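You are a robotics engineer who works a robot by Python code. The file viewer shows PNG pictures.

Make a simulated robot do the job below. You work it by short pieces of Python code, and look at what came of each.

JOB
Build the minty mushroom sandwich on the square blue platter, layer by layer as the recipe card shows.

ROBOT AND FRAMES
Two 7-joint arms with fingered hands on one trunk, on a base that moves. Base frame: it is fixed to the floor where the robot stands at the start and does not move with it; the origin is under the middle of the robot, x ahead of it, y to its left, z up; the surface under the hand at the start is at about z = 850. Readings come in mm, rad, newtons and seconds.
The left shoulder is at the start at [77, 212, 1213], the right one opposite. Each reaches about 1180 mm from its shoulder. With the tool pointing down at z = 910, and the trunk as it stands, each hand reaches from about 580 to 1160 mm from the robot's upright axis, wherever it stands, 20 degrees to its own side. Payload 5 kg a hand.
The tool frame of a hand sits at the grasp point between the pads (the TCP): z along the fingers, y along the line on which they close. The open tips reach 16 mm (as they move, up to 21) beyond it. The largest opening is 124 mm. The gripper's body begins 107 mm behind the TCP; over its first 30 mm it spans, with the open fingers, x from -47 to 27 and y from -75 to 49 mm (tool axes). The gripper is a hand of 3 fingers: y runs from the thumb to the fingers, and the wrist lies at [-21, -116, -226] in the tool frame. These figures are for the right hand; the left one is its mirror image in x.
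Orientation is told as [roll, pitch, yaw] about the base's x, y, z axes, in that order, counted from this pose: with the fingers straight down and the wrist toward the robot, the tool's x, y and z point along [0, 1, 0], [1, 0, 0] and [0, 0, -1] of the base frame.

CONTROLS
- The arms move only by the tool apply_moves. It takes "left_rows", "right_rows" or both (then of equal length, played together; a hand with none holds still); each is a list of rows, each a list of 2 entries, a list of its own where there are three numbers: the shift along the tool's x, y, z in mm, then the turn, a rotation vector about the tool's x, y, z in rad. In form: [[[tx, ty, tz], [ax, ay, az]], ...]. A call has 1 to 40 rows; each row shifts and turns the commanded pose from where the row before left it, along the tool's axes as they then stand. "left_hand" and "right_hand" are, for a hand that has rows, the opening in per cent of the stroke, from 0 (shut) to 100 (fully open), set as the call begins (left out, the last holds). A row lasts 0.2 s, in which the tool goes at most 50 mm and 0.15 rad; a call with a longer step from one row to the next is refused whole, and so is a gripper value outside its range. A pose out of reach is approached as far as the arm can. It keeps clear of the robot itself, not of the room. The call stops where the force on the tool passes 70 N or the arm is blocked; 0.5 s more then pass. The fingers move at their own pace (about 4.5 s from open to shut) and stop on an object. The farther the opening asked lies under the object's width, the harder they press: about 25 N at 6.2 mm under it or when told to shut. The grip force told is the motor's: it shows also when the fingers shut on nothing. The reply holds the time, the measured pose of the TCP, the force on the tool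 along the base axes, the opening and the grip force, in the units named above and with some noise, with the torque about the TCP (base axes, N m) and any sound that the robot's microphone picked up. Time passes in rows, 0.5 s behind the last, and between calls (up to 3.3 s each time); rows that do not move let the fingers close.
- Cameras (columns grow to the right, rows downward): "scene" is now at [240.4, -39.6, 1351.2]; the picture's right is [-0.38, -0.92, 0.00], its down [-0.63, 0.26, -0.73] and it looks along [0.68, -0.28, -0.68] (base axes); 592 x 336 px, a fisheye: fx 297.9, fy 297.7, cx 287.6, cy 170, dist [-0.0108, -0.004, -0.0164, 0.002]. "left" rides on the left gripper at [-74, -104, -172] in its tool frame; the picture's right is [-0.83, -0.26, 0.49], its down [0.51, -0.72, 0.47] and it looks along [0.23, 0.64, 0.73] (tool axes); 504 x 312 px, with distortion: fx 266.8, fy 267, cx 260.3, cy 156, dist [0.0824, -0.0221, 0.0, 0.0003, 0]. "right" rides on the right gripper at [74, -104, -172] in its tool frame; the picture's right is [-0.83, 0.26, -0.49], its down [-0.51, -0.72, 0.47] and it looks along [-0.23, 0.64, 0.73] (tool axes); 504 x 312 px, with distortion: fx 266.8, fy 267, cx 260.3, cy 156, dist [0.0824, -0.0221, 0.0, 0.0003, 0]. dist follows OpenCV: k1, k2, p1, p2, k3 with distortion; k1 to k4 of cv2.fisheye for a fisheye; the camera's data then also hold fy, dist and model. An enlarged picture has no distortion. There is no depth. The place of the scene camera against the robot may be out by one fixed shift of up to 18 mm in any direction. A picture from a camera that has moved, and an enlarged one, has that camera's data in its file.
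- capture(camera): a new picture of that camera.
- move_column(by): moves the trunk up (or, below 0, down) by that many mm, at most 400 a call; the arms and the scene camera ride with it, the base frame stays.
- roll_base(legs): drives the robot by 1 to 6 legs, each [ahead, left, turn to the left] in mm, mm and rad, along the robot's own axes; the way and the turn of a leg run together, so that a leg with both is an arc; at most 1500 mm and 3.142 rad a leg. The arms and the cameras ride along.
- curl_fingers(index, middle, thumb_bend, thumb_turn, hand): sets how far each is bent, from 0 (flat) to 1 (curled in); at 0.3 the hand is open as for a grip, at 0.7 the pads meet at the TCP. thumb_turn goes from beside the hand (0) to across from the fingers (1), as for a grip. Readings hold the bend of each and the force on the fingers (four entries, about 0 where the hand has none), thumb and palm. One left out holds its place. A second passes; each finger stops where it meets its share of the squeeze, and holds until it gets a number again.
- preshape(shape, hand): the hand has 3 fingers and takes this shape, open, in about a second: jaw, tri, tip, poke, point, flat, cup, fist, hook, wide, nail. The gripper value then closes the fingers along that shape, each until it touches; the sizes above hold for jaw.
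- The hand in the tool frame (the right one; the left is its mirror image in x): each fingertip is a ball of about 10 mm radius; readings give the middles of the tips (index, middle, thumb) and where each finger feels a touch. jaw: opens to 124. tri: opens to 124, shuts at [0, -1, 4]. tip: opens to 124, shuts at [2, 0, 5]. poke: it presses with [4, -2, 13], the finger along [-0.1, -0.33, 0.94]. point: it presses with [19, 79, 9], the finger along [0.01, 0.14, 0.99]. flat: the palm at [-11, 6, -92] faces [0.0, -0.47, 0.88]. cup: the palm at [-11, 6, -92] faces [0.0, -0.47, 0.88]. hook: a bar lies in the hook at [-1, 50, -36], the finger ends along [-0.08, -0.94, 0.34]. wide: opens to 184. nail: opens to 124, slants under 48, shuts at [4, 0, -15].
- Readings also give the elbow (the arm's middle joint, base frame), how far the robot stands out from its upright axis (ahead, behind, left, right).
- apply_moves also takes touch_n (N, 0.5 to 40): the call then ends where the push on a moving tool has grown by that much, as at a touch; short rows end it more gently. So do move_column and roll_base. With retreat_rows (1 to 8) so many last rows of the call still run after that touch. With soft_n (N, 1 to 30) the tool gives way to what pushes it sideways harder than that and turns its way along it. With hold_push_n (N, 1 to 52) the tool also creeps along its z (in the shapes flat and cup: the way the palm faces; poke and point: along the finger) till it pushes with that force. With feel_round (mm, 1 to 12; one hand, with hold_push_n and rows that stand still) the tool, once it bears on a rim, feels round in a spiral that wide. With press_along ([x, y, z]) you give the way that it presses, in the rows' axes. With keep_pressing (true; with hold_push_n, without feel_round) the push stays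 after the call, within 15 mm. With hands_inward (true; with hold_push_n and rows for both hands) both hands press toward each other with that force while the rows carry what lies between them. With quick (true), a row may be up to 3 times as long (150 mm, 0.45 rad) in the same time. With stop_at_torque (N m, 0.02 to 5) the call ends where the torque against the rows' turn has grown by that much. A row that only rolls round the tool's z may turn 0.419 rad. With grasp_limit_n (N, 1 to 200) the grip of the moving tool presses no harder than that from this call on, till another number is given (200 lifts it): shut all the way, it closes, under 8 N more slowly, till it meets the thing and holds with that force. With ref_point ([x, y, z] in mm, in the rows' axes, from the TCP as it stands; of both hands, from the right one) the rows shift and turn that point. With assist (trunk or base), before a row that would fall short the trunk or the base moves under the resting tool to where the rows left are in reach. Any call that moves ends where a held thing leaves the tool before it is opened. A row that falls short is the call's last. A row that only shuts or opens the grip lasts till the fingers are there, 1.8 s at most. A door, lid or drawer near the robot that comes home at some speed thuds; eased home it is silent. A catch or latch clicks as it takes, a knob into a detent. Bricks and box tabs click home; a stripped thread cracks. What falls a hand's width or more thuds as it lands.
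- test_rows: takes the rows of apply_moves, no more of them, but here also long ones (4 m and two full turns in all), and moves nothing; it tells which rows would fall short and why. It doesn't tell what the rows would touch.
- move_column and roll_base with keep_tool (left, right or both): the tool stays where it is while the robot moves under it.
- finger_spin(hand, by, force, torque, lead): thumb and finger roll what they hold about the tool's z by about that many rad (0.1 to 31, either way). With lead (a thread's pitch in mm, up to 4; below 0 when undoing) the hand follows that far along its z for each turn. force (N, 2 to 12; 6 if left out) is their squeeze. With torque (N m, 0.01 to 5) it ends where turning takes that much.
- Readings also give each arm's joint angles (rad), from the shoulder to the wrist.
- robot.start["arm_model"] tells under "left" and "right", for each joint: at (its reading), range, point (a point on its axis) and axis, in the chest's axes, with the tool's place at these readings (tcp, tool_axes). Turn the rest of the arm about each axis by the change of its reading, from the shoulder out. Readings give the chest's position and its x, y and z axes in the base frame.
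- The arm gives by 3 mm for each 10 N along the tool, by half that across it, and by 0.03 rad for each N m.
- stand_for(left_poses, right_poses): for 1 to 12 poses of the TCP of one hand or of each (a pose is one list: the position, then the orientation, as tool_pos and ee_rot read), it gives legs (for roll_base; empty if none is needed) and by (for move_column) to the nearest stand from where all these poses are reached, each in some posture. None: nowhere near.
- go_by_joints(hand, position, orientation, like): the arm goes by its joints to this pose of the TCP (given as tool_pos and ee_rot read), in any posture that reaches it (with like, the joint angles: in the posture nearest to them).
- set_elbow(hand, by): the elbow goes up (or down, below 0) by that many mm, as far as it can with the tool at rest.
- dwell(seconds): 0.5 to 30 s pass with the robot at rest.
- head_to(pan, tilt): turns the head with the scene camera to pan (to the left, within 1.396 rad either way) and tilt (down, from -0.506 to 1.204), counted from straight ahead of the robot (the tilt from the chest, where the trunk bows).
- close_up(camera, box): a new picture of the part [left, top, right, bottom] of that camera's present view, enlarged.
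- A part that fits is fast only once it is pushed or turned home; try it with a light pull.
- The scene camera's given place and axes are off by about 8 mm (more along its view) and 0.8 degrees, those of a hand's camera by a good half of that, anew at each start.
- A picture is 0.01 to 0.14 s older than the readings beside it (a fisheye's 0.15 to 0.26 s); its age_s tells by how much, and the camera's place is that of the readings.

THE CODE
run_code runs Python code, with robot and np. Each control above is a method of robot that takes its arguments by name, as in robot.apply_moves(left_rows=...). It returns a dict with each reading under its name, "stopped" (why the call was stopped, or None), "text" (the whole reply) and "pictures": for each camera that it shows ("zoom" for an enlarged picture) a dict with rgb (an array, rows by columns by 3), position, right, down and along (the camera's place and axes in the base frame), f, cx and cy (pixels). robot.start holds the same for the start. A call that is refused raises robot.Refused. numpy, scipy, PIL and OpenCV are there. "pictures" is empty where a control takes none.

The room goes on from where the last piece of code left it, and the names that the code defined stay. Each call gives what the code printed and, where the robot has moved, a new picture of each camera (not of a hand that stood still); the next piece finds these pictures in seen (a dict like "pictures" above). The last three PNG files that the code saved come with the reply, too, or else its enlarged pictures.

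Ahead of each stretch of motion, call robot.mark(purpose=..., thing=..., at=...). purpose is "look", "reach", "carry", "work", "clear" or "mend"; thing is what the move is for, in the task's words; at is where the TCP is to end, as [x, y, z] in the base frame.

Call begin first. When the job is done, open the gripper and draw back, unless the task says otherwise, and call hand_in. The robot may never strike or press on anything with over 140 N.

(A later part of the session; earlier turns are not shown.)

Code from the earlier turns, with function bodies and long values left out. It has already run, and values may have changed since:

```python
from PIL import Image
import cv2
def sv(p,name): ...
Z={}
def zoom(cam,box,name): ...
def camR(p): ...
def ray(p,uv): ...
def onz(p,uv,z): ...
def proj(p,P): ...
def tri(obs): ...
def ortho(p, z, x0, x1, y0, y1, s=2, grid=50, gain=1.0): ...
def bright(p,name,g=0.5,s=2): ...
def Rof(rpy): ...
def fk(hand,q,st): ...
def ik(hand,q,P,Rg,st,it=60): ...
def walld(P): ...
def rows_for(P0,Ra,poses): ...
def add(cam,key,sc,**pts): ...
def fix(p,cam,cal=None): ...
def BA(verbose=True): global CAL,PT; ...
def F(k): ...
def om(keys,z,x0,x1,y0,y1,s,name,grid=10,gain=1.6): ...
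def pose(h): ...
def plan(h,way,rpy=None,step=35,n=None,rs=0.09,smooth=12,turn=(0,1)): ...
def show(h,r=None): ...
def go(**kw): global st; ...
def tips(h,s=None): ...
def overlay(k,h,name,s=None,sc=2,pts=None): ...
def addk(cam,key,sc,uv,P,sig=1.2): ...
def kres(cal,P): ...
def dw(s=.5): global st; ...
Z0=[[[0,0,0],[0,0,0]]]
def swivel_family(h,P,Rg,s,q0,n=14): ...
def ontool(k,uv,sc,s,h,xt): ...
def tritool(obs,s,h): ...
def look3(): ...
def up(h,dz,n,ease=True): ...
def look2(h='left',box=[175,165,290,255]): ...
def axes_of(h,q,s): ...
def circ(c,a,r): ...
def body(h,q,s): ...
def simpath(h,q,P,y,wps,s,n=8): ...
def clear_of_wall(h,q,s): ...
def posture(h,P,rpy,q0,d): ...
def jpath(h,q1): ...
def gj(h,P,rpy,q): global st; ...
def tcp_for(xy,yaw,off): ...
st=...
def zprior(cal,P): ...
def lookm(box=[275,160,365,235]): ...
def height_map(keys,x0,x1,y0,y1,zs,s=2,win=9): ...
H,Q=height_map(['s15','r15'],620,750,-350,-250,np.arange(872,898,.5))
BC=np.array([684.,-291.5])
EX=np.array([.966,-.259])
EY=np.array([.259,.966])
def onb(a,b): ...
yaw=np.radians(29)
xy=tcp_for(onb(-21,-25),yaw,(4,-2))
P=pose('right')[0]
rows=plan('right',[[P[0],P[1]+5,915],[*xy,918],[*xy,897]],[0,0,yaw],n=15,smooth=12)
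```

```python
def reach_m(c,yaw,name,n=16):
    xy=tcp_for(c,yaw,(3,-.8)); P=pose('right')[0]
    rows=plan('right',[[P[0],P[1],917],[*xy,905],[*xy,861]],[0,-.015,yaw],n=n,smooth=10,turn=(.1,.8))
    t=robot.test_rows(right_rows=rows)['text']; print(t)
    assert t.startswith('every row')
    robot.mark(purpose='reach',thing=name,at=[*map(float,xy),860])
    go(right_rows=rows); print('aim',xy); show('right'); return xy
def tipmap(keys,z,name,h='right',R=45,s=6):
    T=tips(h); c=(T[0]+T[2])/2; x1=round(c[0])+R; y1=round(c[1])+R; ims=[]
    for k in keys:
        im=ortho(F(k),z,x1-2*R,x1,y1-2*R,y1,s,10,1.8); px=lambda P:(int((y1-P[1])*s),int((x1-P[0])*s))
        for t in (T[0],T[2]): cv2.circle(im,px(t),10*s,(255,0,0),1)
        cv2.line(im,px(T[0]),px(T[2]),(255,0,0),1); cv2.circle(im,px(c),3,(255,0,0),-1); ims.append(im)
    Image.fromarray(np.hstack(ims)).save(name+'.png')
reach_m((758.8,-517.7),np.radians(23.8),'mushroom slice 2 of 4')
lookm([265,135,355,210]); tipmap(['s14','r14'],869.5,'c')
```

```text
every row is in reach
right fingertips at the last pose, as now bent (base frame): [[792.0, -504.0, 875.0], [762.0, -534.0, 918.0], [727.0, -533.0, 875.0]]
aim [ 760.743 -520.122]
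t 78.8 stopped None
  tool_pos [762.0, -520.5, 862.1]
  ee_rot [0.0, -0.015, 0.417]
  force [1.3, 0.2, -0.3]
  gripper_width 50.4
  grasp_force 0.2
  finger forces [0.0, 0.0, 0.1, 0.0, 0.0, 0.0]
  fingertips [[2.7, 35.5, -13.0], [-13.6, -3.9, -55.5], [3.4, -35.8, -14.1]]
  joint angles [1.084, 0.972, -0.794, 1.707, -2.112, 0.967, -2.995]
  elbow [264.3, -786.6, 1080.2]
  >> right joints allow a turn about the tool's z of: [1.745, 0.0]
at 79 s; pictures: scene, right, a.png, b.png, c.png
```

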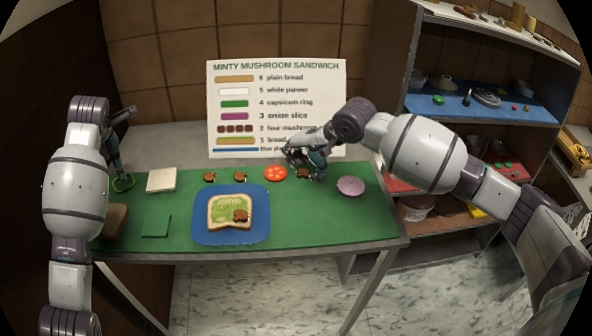

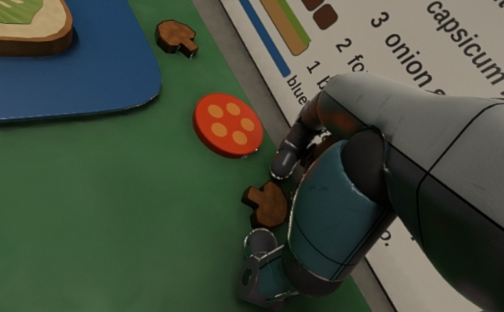

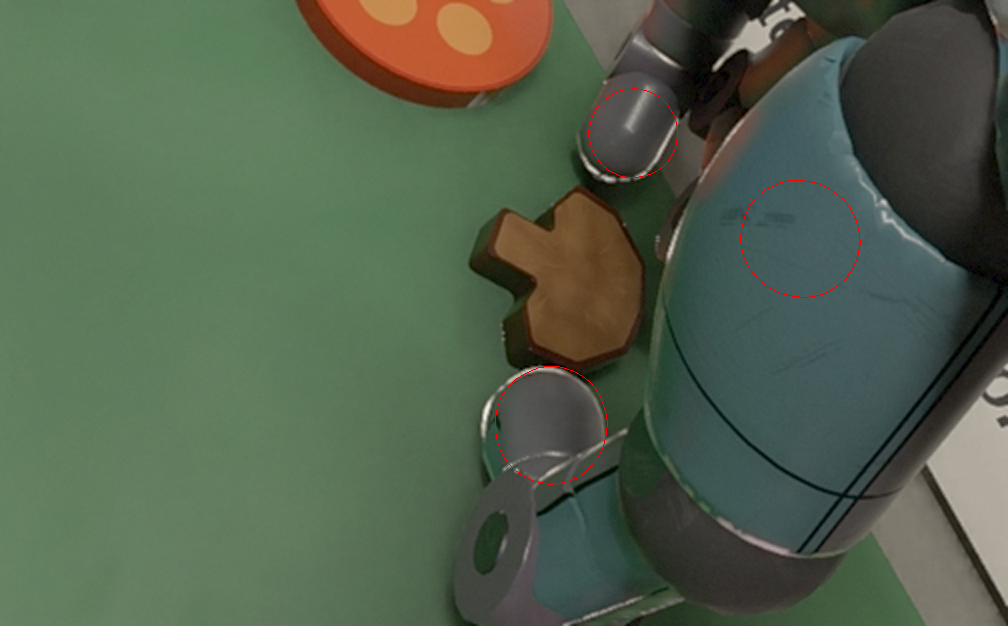

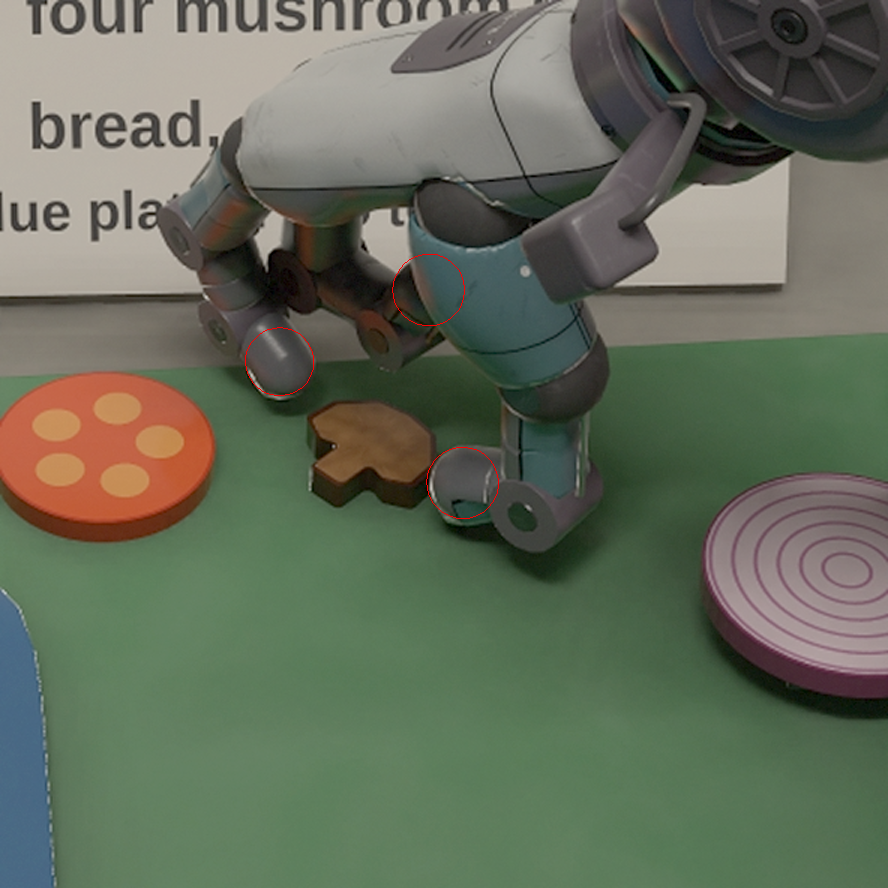

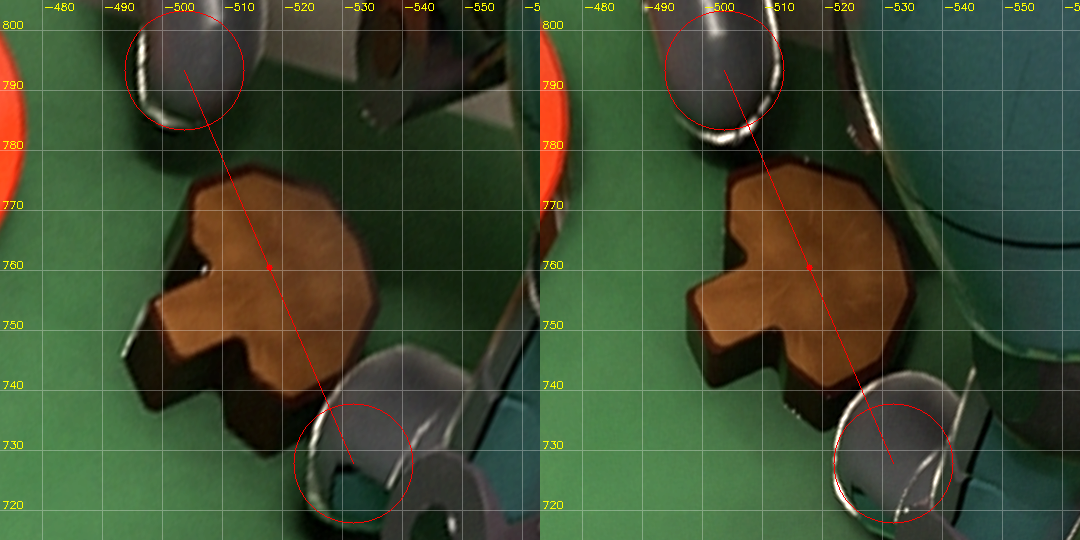

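```python
go(right_rows=[[[0,-.5,1.2],[0,0,0]]]*2+Z0,hold_push_n=2); print(st['right_tool_pos'],st['right_force'],st['right_finger forces'])
go(right_rows=Z0*3,right_hand=26,grasp_limit_n=2.5,hold_push_n=2); show('right')
robot.mark(purpose='carry',thing='mushroom slice 2 of 4',at=[*map(float,onb(21,-25)),888])
go(right_rows=up('right',20,4)); show('right'); lookm([265,135,355,210])
zoom('scene',[190,180,270,245],'s15'); om(['s15'],890,610,770,-370,-210,5,'c')
```

```text
[759.7, -519.9, 859.2] [0.1, -1.0, 2.3] [1.8, 0.1, 0.0, 0.0, 1.5, 0.1]
t 82.2 stopped None
  tool_pos [759.3, -519.0, 858.0]
  ee_rot [-0.003, -0.015, 0.42]
  force [0.7, 0.8, 1.8]
  gripper_width 35.3
  grasp_force 2.9
  finger forces [0.0, 0.0, 0.0, 0.0, 0.0, 0.0]
  fingertips [[3.3, 25.7, -15.8], [-11.9, -4.0, -62.9], [3.4, -28.1, -17.0]]
  joint angles [1.079, 0.97, -0.796, 1.705, -2.115, 0.96, -2.993]
  elbow [261.8, -787.8, 1076.9]
  >> left_mean force: [-0.22, 0.04, -0.15]
  >> right_mean force: [-0.25, -0.03, 2.14]
  >> right joints allow a turn about the tool's z of: [5.934, 0.0]
t 83.5 stopped None
  tool_pos [759.6, -519.3, 876.3]
  ee_rot [-0.003, -0.015, 0.42]
  force [-0.2, -0.7, 0.8]
  gripper_width 31.3
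  grasp_force 1.2
  finger forces [0.0, 0.0, 0.0, 0.0, 0.1, 0.1]
  fingertips [[3.5, 24.5, -15.5], [-11.9, -4.0, -62.9], [2.8, -27.6, -17.4]]
  joint angles [1.096, 0.979, -0.791, 1.723, -2.105, 0.986, -2.986]
  elbow [264.2, -787.1, 1084.6]
  >> right joints allow a turn about the tool's z of: [5.934, 0.0]
at 83 s; pictures: scene, right, b.png, s15.png, c.png
```

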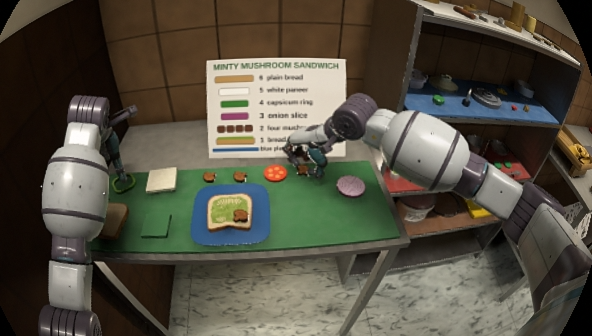

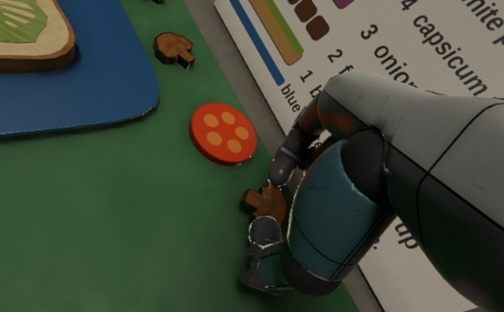

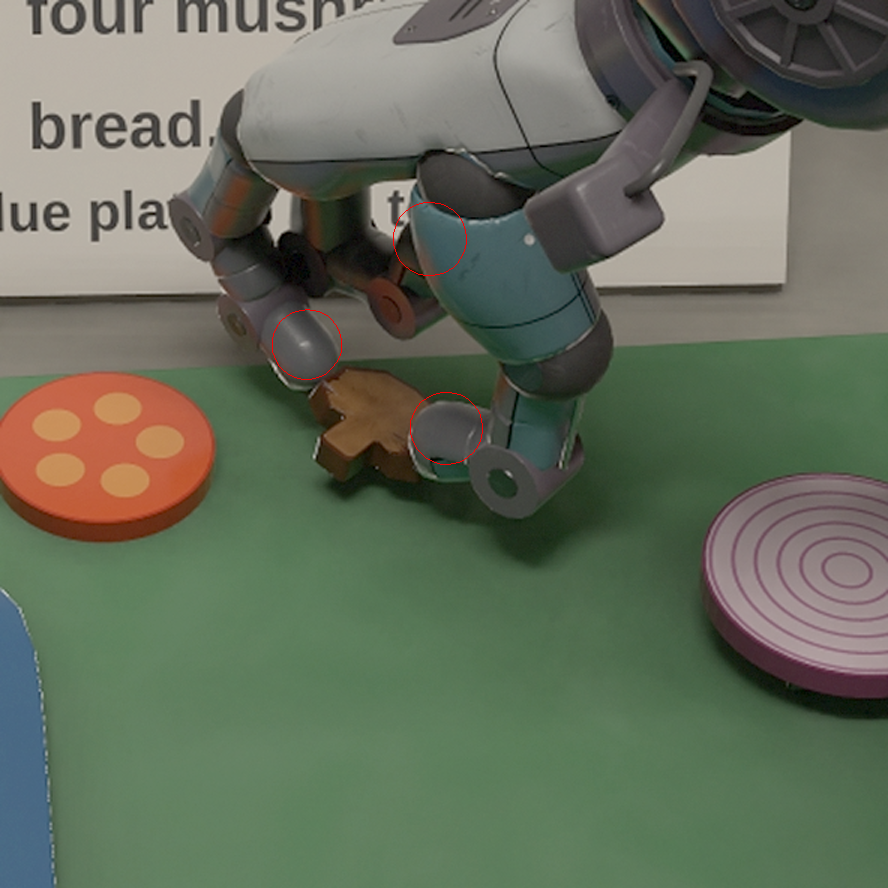

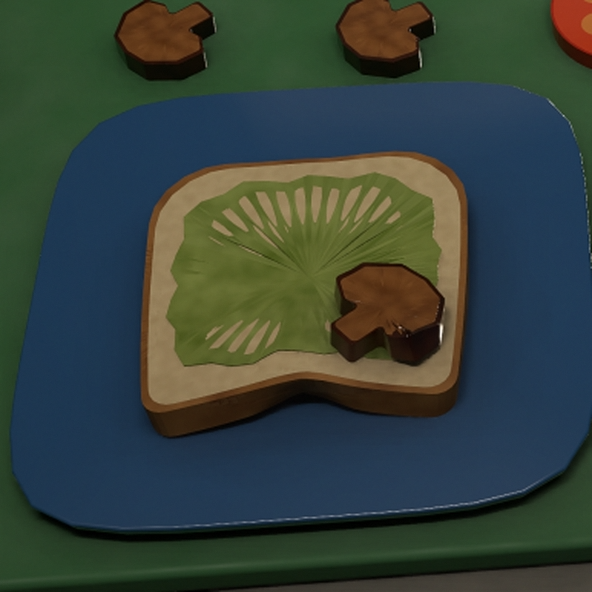

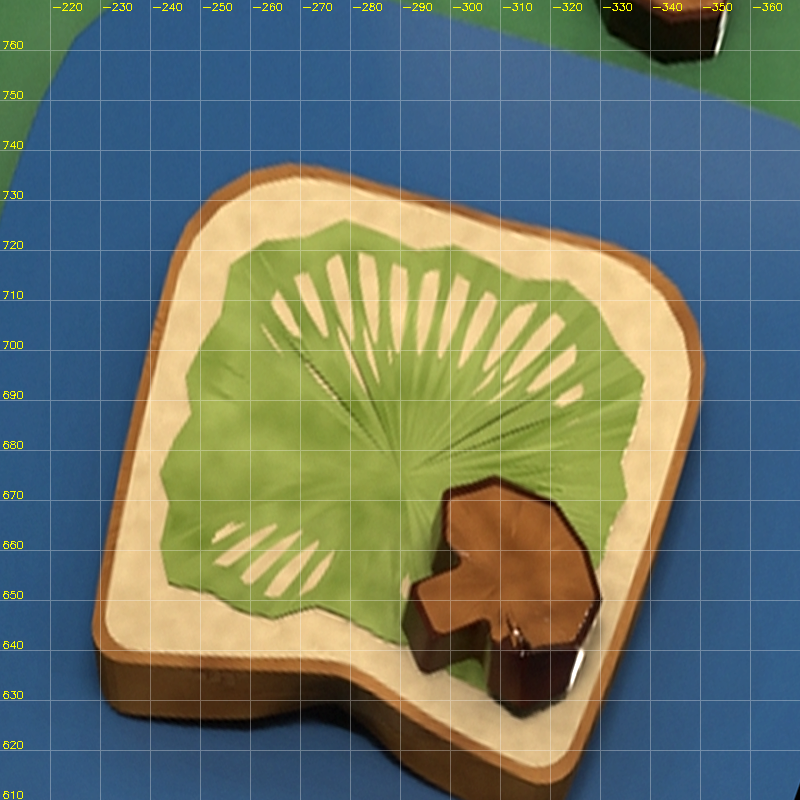

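```python
yaw=np.radians(29); xy=tcp_for(onb(21,-24),yaw,(3.2,-1.5)); P=pose('right')[0]
rows=plan('right',[[P[0]-3,P[1]+5,912],[*xy,914],[*xy,889]],[0,-.015,yaw],n=15,smooth=12)
go(right_rows=rows); print(xy); show('right'); lookm([190,160,290,245])
```

```text
[ 700.933 -322.195]
t 86.8 stopped None
  tool_pos [705.3, -324.5, 890.8]
  ee_rot [-0.003, -0.013, 0.5]
  force [-0.6, 0.2, -0.7]
  gripper_width 30.9
  grasp_force 0.7
  finger forces [0.0, 0.0, 0.0, 0.0, 0.0, 0.0]
  fingertips [[3.5, 24.5, -15.5], [-12.7, -3.6, -59.1], [2.9, -27.1, -15.7]]
  joint angles [1.134, 0.784, -0.89, 1.948, -2.351, 1.18, -2.705]
  elbow [321.1, -724.8, 1038.9]
  >> right joints allow a turn about the tool's z of: [5.76, -0.175]
at 87 s; pictures: scene, right, s14.png, a.png, b.png
```

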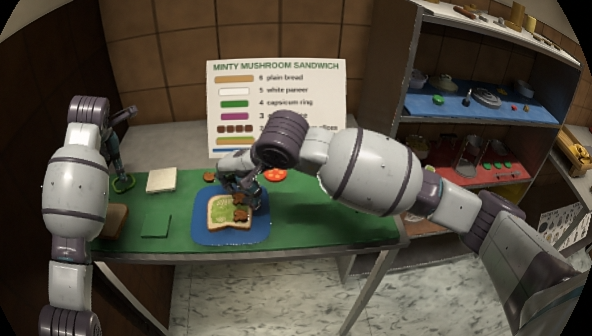

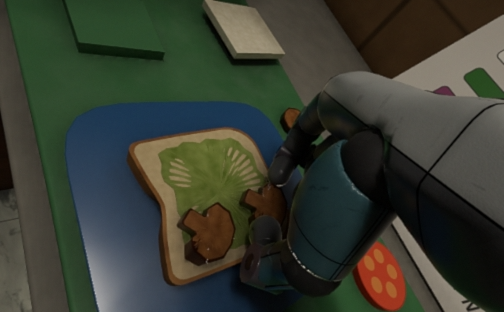

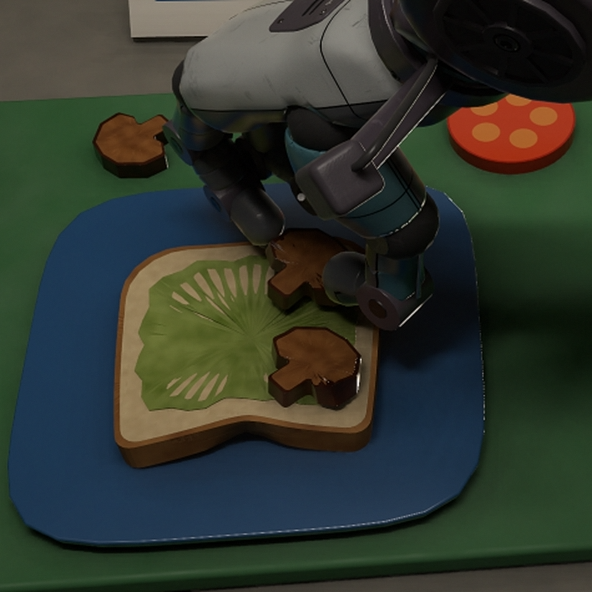

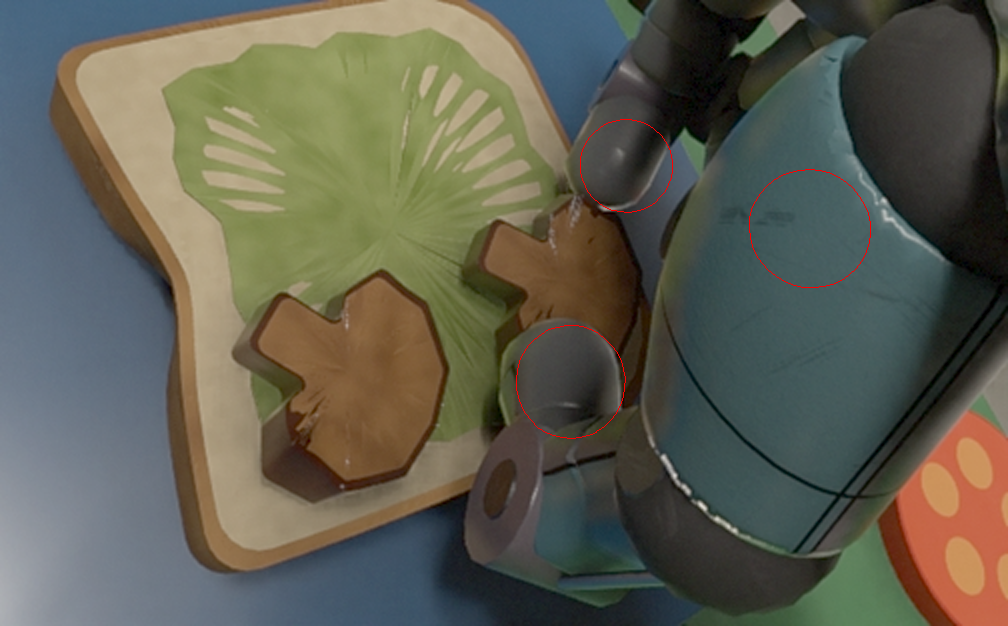

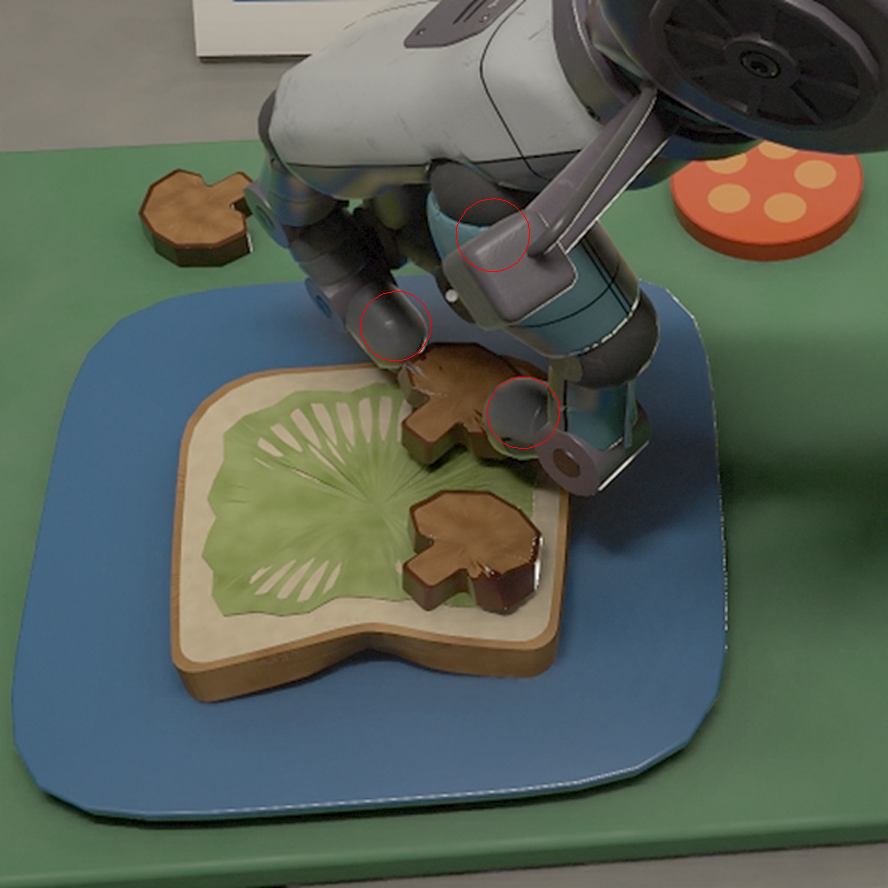

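```python
go(right_rows=plan('right',[[700.5,-321.5,887]],None,n=2))
robot.mark(purpose='clear',thing='mushroom slice 2 of 4',at=[700,-321,915])
go(right_rows=Z0,right_hand=40); show('right'); lookm([190,160,290,245])
om(['s15','l2_a','r12'],869.3,770,870,-385,-245,3.5,'c')
```

```text
t 88.8 stopped None
  tool_pos [698.4, -318.8, 886.1]
  ee_rot [-0.001, -0.013, 0.5]
  force [-0.5, -0.3, -0.2]
  gripper_width 49.4
  grasp_force 0.0
  finger forces [0.0, 0.0, 0.1, 0.0, 0.0, 0.0]
  fingertips [[3.2, 33.4, -13.3], [-12.3, -3.7, -57.4], [2.9, -35.4, -15.2]]
  joint angles [1.124, 0.784, -0.895, 1.958, -2.365, 1.178, -2.693]
  elbow [315.2, -724.9, 1033.4]
  >> left_mean force: [0.14, -0.05, -0.18]
  >> right_mean force: [0.2, -0.15, -0.02]
  >> right joints allow a turn about the tool's z of: [5.76, -0.175]
at 89 s; pictures: scene, right, a.png, b.png, c.png
```

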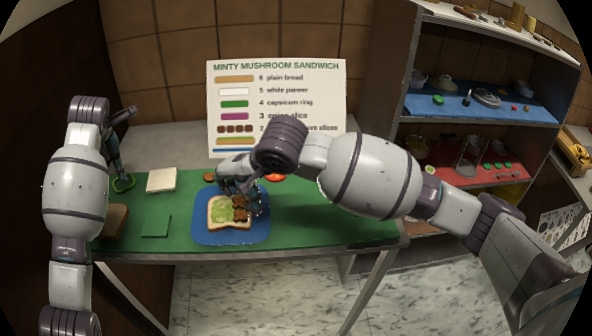

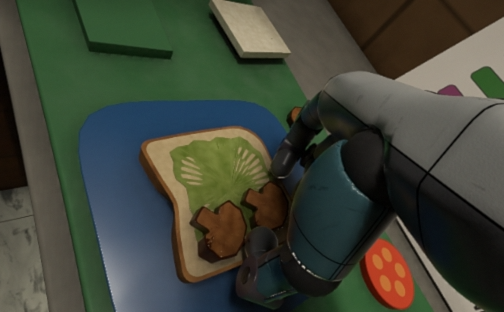

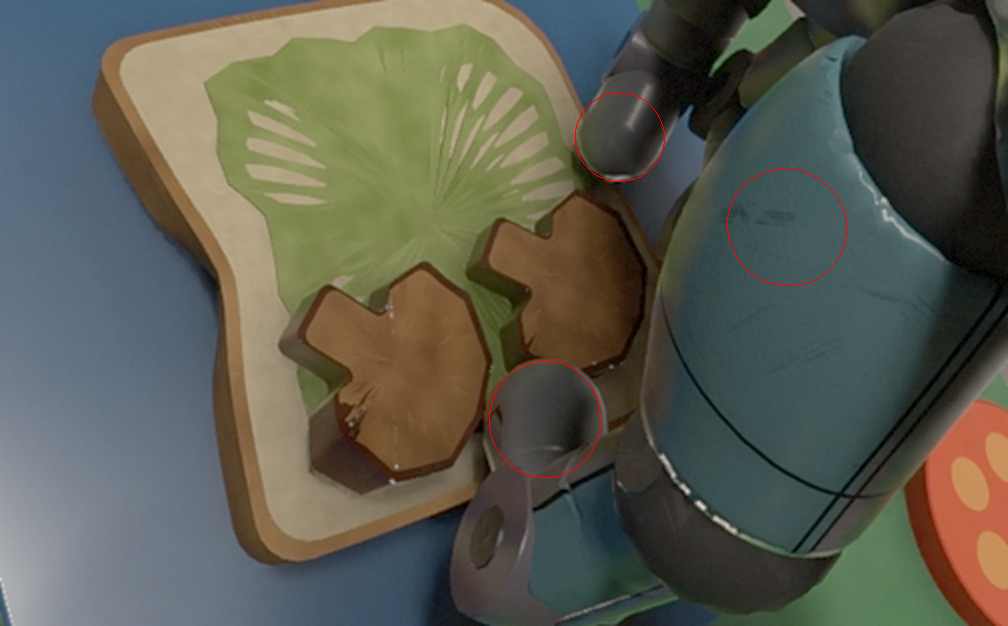

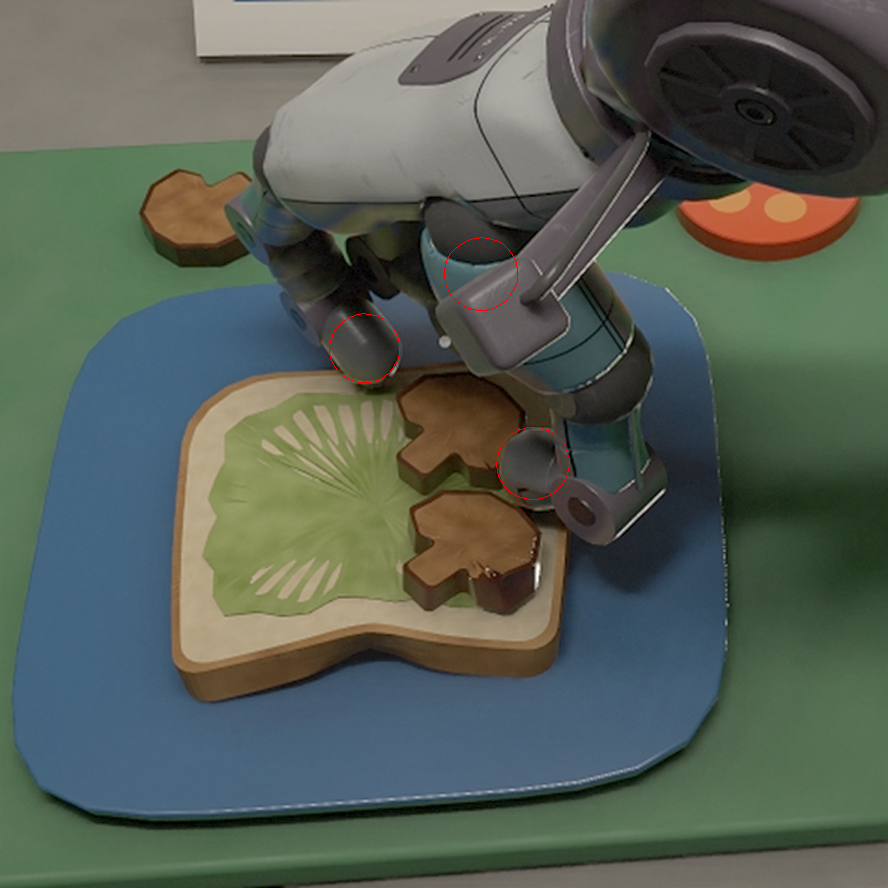

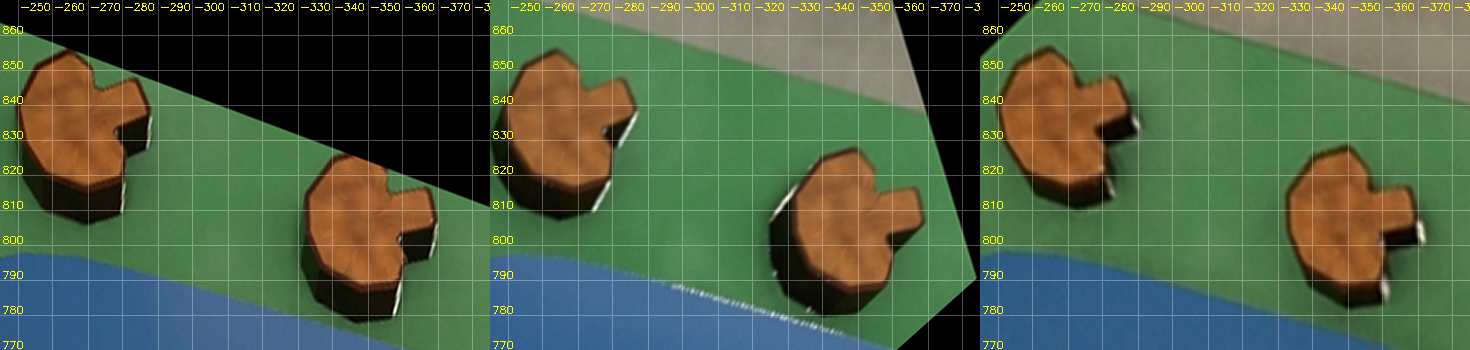

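```python
P=pose('right')[0]; oy=np.radians(10); oxy=tcp_for((656,-612.5),oy,(-2,0))
rows=plan('right',[[P[0],P[1],922],[*oxy,925]],[0,0,oy],n=12,smooth=10,turn=(.15,1))
t=robot.test_rows(right_rows=rows)['text']; print(t); assert t.startswith('every row')
robot.mark(purpose='reach',thing='onion slice',at=[*map(float,oxy),925])
go(right_rows=rows); show('right')
zoom('scene',[190,160,280,245],'s16'); om(['s16'],869.3,770,870,-385,-235,7,'a'); om(['s16'],890,610,770,-370,-210,5,'b')
y1=np.radians(-68); xy=tcp_for((836.8,-269),y1,(-3,-.8))
q0=simpath('left',st['left_joint angles'],st['left_tool_pos'],.361,[((*xy,895),y1)],st)
for d in (150,200,260):
    q1=posture('left',(*xy,895),[0,0,y1],q0,d); print(d,q1,clear_of_wall('left',q1,st))
q1=posture('left',(*xy,895),[0,-.015,y1],q0,230)
for x in jpath('left',q1): print(x)
simpath('left',q1,(*xy,895),y1,[((*xy,860),y1),((*onb(-21,24),915),y1),((808,-352,860),-1.5),((*onb(21,24),915),-1.3)],st)
```

```text
every row is in reach
right fingertips at the last pose, as now bent (base frame): [[689.0, -603.0, 937.0], [654.0, -625.0, 981.0], [621.0, -615.0, 939.0]]
t 91.7 stopped None
  tool_pos [655.3, -609.8, 924.6]
  ee_rot [0.008, -0.001, 0.18]
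  force [0.6, -0.3, -0.9]
  gripper_width 49.4
  grasp_force 0.0
  finger forces [0.1, 0.0, 0.0, 0.0, 0.0, 0.0]
  fingertips [[3.2, 33.4, -13.3], [-12.3, -3.7, -57.4], [2.9, -35.4, -15.2]]
  joint angles [0.927, 1.316, -0.695, 1.988, -2.115, 0.937, -2.646]
  elbow [158.0, -864.4, 1178.7]
  >> right joints allow a turn about the tool's z of: [5.76, -0.175]
(np.float64(839.8812368384331), np.float64(-268.6179273034057), 895) 0.0 [ 1.24  0.07 -0.53  1.22  0.86 -1.42 -0.65] [436.  34. 993.] {'wrist': 206, 'elbow': 105, 'fore': 157}
150 [ 1.291  0.147 -0.675  1.219  0.985 -1.341 -0.584] {'wrist': 206, 'elbow': 66, 'fore': 139}
200 [ 1.216  0.027 -0.453  1.219  0.794 -1.46  -0.682] {'wrist': 206, 'elbow': 126, 'fore': 166}
260 [ 1.167 -0.106 -0.239  1.219  0.593 -1.558 -0.799] {'wrist': 206, 'elbow': 197, 'fore': 190}
([903.0, -9.0, 940.0], {'wrist': 98, 'elbow': 67, 'fore': 74})
([892.0, -63.0, 920.0], {'wrist': 122, 'elbow': 83, 'fore': 92})
([879.0, -116.0, 906.0], {'wrist': 148, 'elbow': 99, 'fore': 111})
([866.0, -167.0, 898.0], {'wrist': 166, 'elbow': 116, 'fore': 131})
([853.0, -218.0, 894.0], {'wrist': 183, 'elbow': 132, 'fore': 151})
([840.0, -269.0, 895.0], {'wrist': 204, 'elbow': 149, 'fore': 172})
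(np.float64(839.8812368384331), np.float64(-268.6179273034057), 860) 0.0001 [ 1.17 -0.02 -0.39  1.18  0.72 -1.45 -0.75] [416.  -2. 970.] {'wrist': 206, 'elbow': 152, 'fore': 175}
(np.float64(669.9300000000001), np.float64(-262.87699999999995), 915) 0.0 [ 0.92  0.05 -0.41  1.8   0.69 -1.7  -0.49] [327.  30. 891.] {'wrist': 247, 'elbow': 145, 'fore': 199}
(808, -352, 860) 0.0 [ 1.23 -0.1  -0.47  1.06  0.83 -1.5  -0.96] [432. -45. 994.] {'wrist': 282, 'elbow': 187, 'fore': 237}
(np.float64(710.502), np.float64(-273.755), 915) 0.0 [ 1.01  0.04 -0.42  1.64  0.77 -1.67 -0.62] [362.  24. 917.] {'wrist': 240, 'elbow': 141, 'fore': 193}
at 92 s; pictures: scene, right, s16.png, a.png, b.png
```

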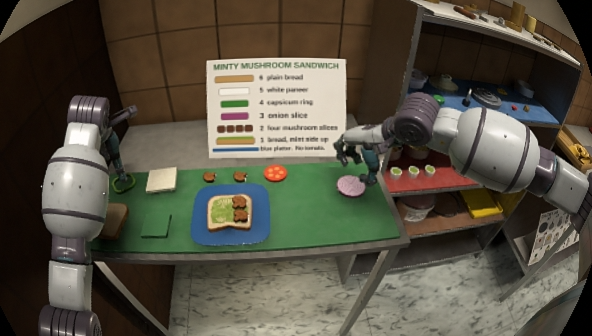

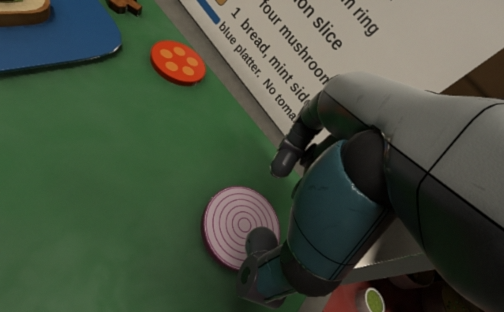

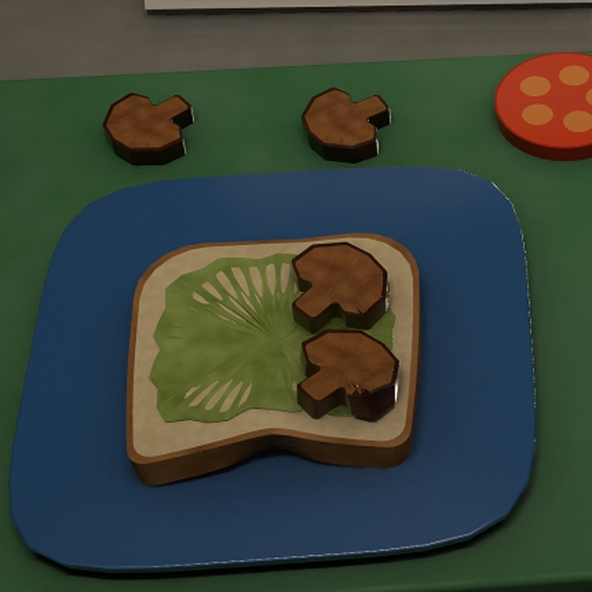

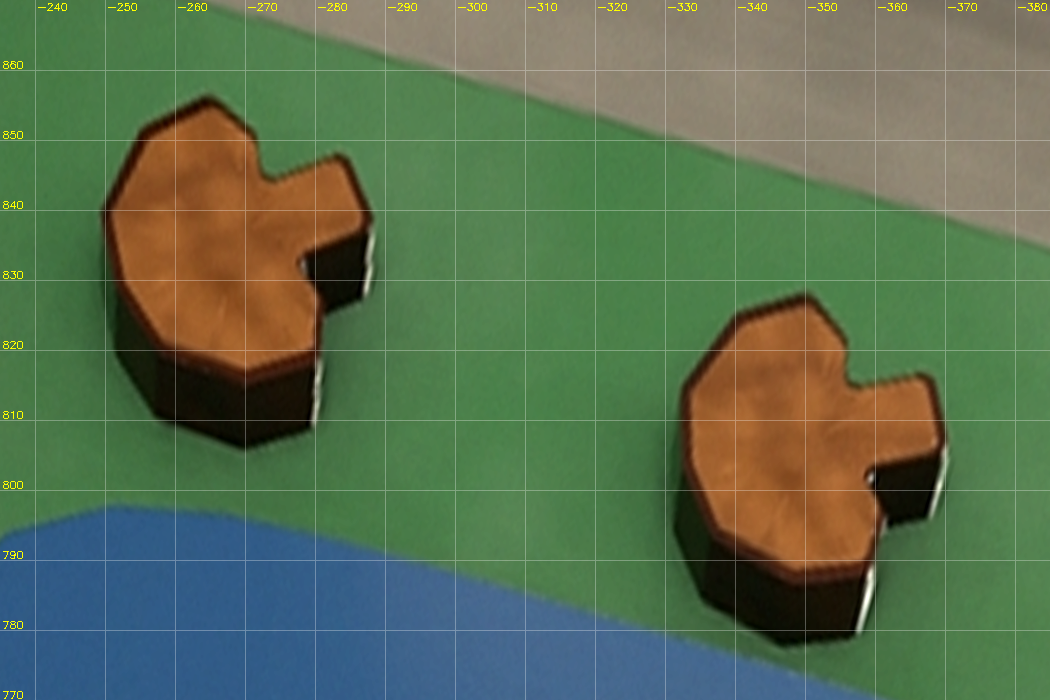

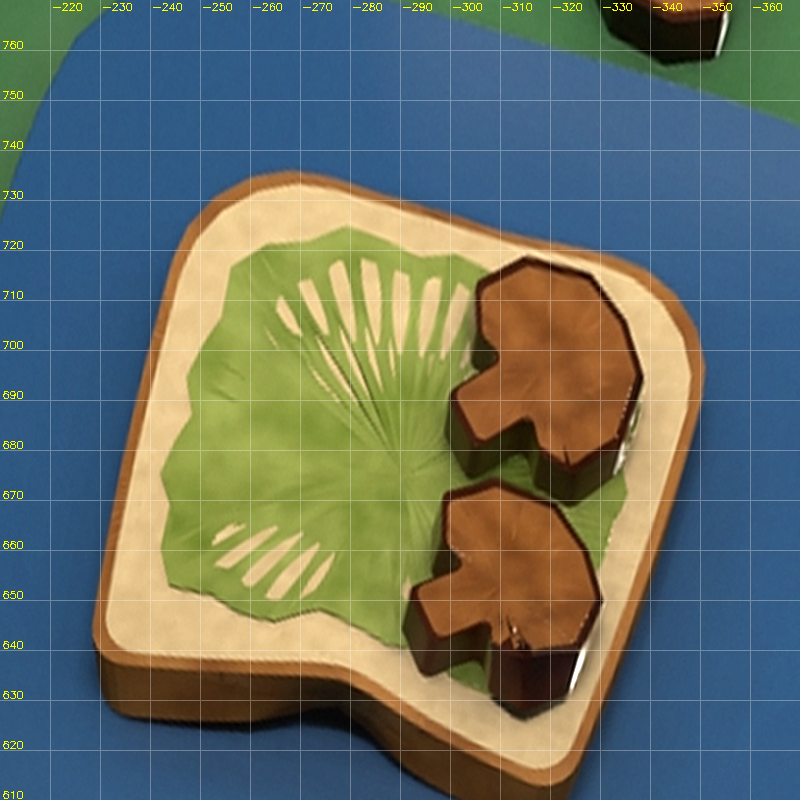

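```python
y1=np.radians(-67.8); xy=tcp_for((836,-269),y1,(-3,-.8))
rows=plan('left',[[*(xy+[3,12]),918],[*xy,880]],[0,-.015,y1],n=17,smooth=12,turn=(.05,.95))
t=robot.test_rows(left_rows=rows)['text']; print(t, max(np.linalg.norm(r[1]) for r in rows)); assert t.startswith('every row')
robot.mark(purpose='reach',thing='mushroom slice 3 of 4',at=[*map(float,xy),859])
r=robot.preshape(shape='nail',hand='left'); st={**st,**r}
go(left_rows=rows,left_hand=38,grasp_limit_n=20); show('left'); print(xy,walld(st['left_elbow']))
def lookl(box):
    zoom('left',[170,130,370,300],'l14'); zoom('scene',box,'s14'); overlay('l14','left','a'); overlay('s14','left','b',sc=1.5)
lookl([170,140,260,210]); tipmap(['s14','l14'],869.3,'c','left')
```

```text
every row is in reach
left fingertips at the last pose, as now bent (base frame): [[856.0, -334.0, 876.0], [879.0, -325.0, 876.0], [813.0, -206.0, 875.0]] 0.1513925550636166
Traceback (most recent call last):
  File "code59", line 7, in <module>
    go(left_rows=rows,left_hand=38,grasp_limit_n=20); show('left'); print(xy,walld(st['left_elbow']))
    ~~^^^^^^^^^^^^^^^^^^^^^^^^^^^^^^^^^^^^^^^^^^^^^^
  File "code13", line 27, in go
    r=robot.apply_moves(**kw); st={**st,**r}; return r
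Refused: row 9 steps farther than a row can; nothing moved
at 93 s; pictures: scene, left
```

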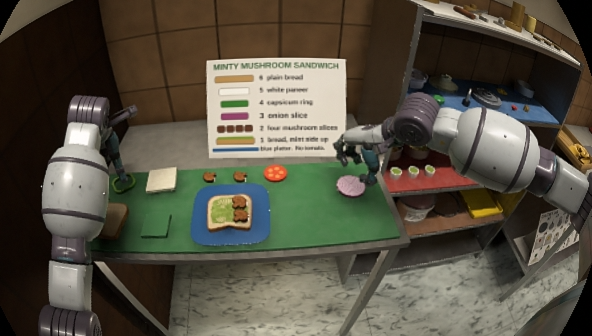

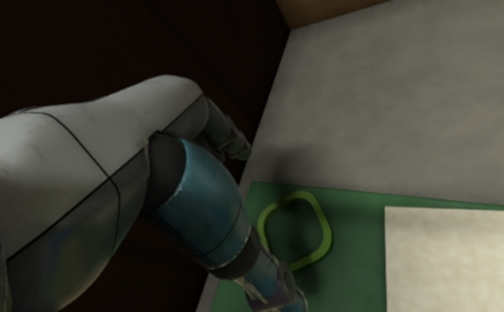

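```python
rows=plan('left',[[*(xy+[3,12]),918],[*xy,880]],[0,-.015,y1],n=19,smooth=12,turn=(.05,.95))
go(left_rows=rows,left_hand=38,grasp_limit_n=20); show('left'); print(xy,walld(st['left_elbow']))
def lookl(box):
    zoom('left',[170,130,370,300],'l14'); zoom('scene',box,'s14'); overlay('l14','left','a'); overlay('s14','left','b',sc=1.5)
lookl([170,140,260,210]); tipmap(['s14','l14'],869.3,'c','left')
```

```text
t 96.9 stopped None
  tool_pos [838.9, -269.7, 880.2]
  ee_rot [-0.004, -0.015, -1.181]
  force [-0.4, -1.0, -0.8]
  gripper_width 47.7
  grasp_force 0.1
  finger forces [0.1, 0.1, 0.0, 0.1, 0.1, 0.0]
  fingertips [[-2.4, 33.9, -14.4], [13.5, -4.4, -56.1], [-2.9, -33.2, -17.3]]
  joint angles [1.269, 0.152, -0.672, 1.222, 0.986, -1.316, -0.593]
  elbow [440.0, 67.5, 1005.8]
  >> left joints allow a turn about the tool's z of: [1.047, -2.618]
[ 839.08  -268.607] 157.4535837645576
at 97 s; pictures: scene, left, a.png, b.png, c.png
```

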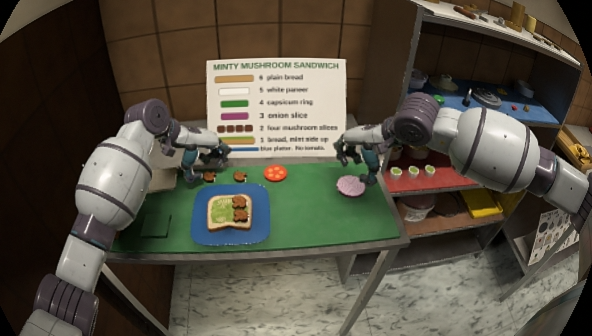

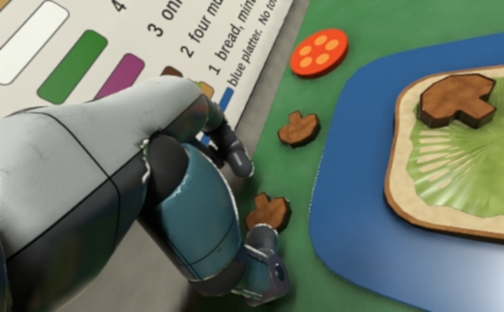

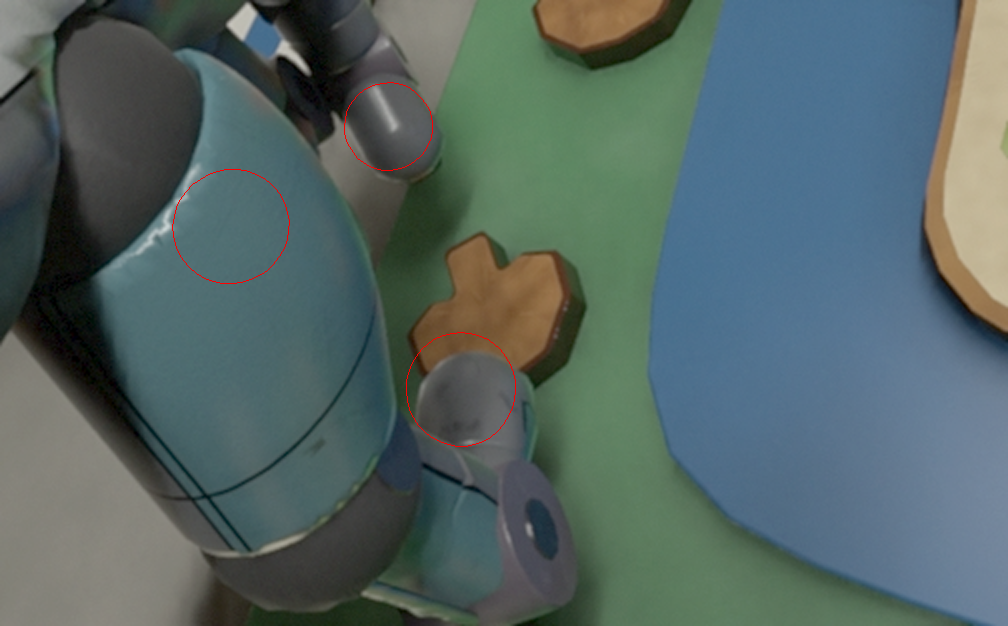

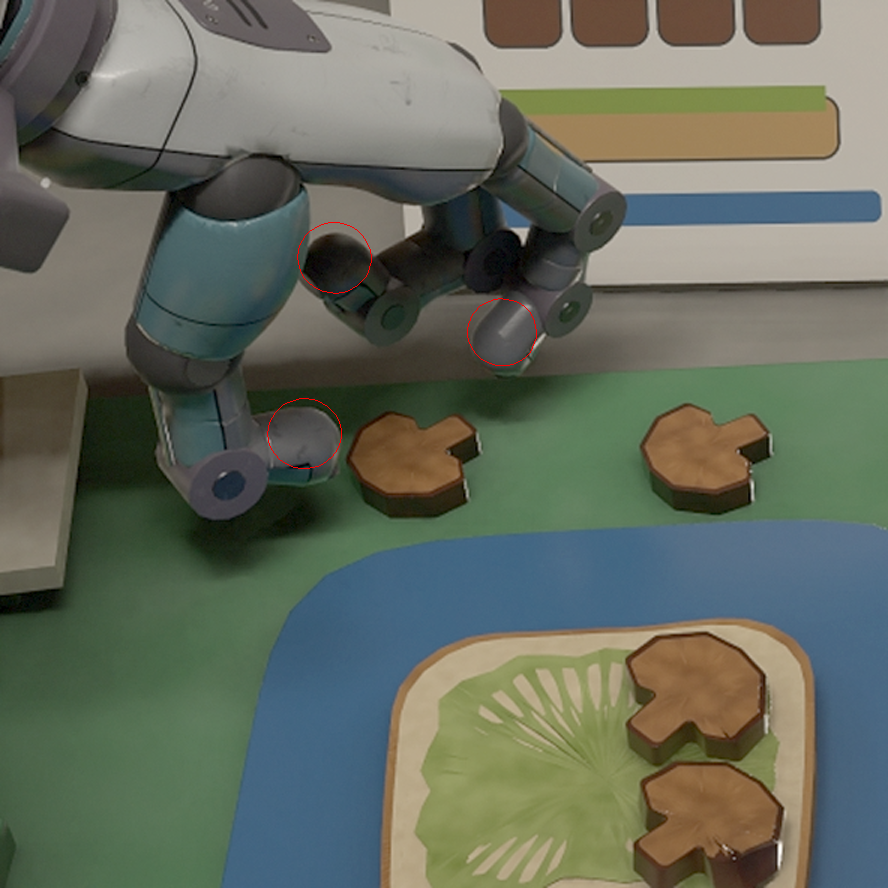

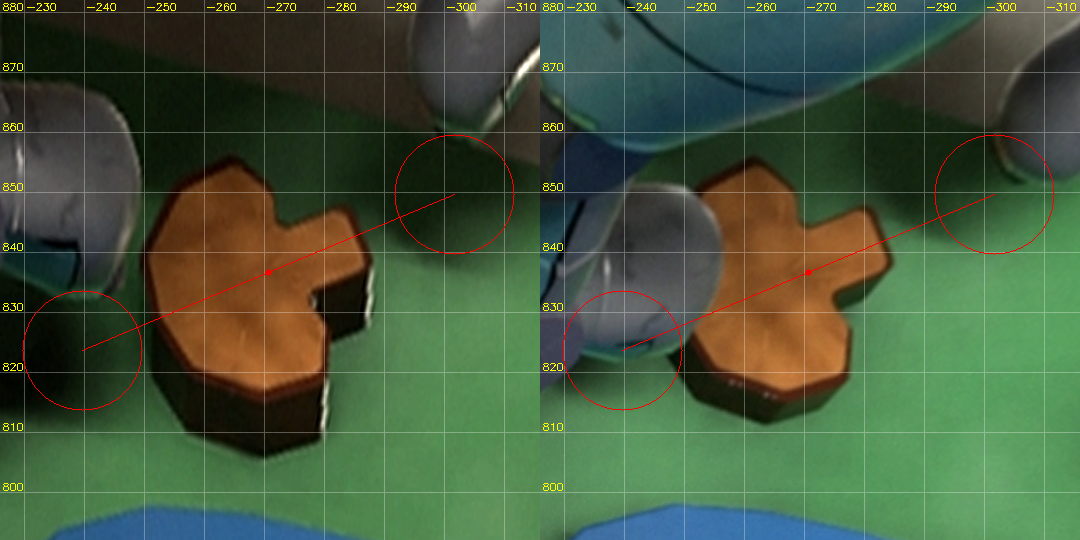

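```python
go(left_rows=plan('left',[[838.8,-268.2,860]],[0,-.022,y1],n=4)); print(st['left_tool_pos'],st['left_force'],st['left_finger forces'])
go(left_rows=[[[0,0,1.0],[0,0,0]]]*2+Z0,hold_push_n=2); print(st['left_tool_pos'],st['left_force'],st['left_finger forces'])
go(left_rows=Z0*3,left_hand=24,grasp_limit_n=2,hold_push_n=1.5); show('left')
lookl([170,140,260,210])
```

```text
[839.3, -266.1, 859.0] [-0.1, 0.7, -0.3] [0.1, 0.0, 0.0, 0.0, 0.0, 0.0]
[838.6, -266.5, 857.3] [0.8, -0.2, 1.9] [1.0, 0.0, 0.0, 0.0, 1.0, 0.0]
t 100.9 stopped None
  tool_pos [838.4, -267.7, 856.7]
  ee_rot [0.003, -0.021, -1.189]
  force [-0.5, -1.0, 1.8]
  gripper_width 30.9
  grasp_force 1.8
  finger forces [0.2, 0.0, 0.1, 0.0, 0.0, 0.0]
  fingertips [[-4.6, 24.7, -14.2], [12.7, -3.9, -60.9], [-3.1, -28.1, -15.8]]
  joint angles [1.248, 0.152, -0.674, 1.203, 0.986, -1.283, -0.63]
  elbow [436.7, 65.4, 993.8]
  >> left_mean force: [0.41, -0.72, 1.67]
  >> left_touch: [[-8.5, 20.0, -4.1], -, -]
  >> right_mean force: [-0.24, -0.07, 0.19]
  >> left joints allow a turn about the tool's z of: [1.047, -2.793]
at 101 s; pictures: scene, left, s14.png, a.png, b.png
```

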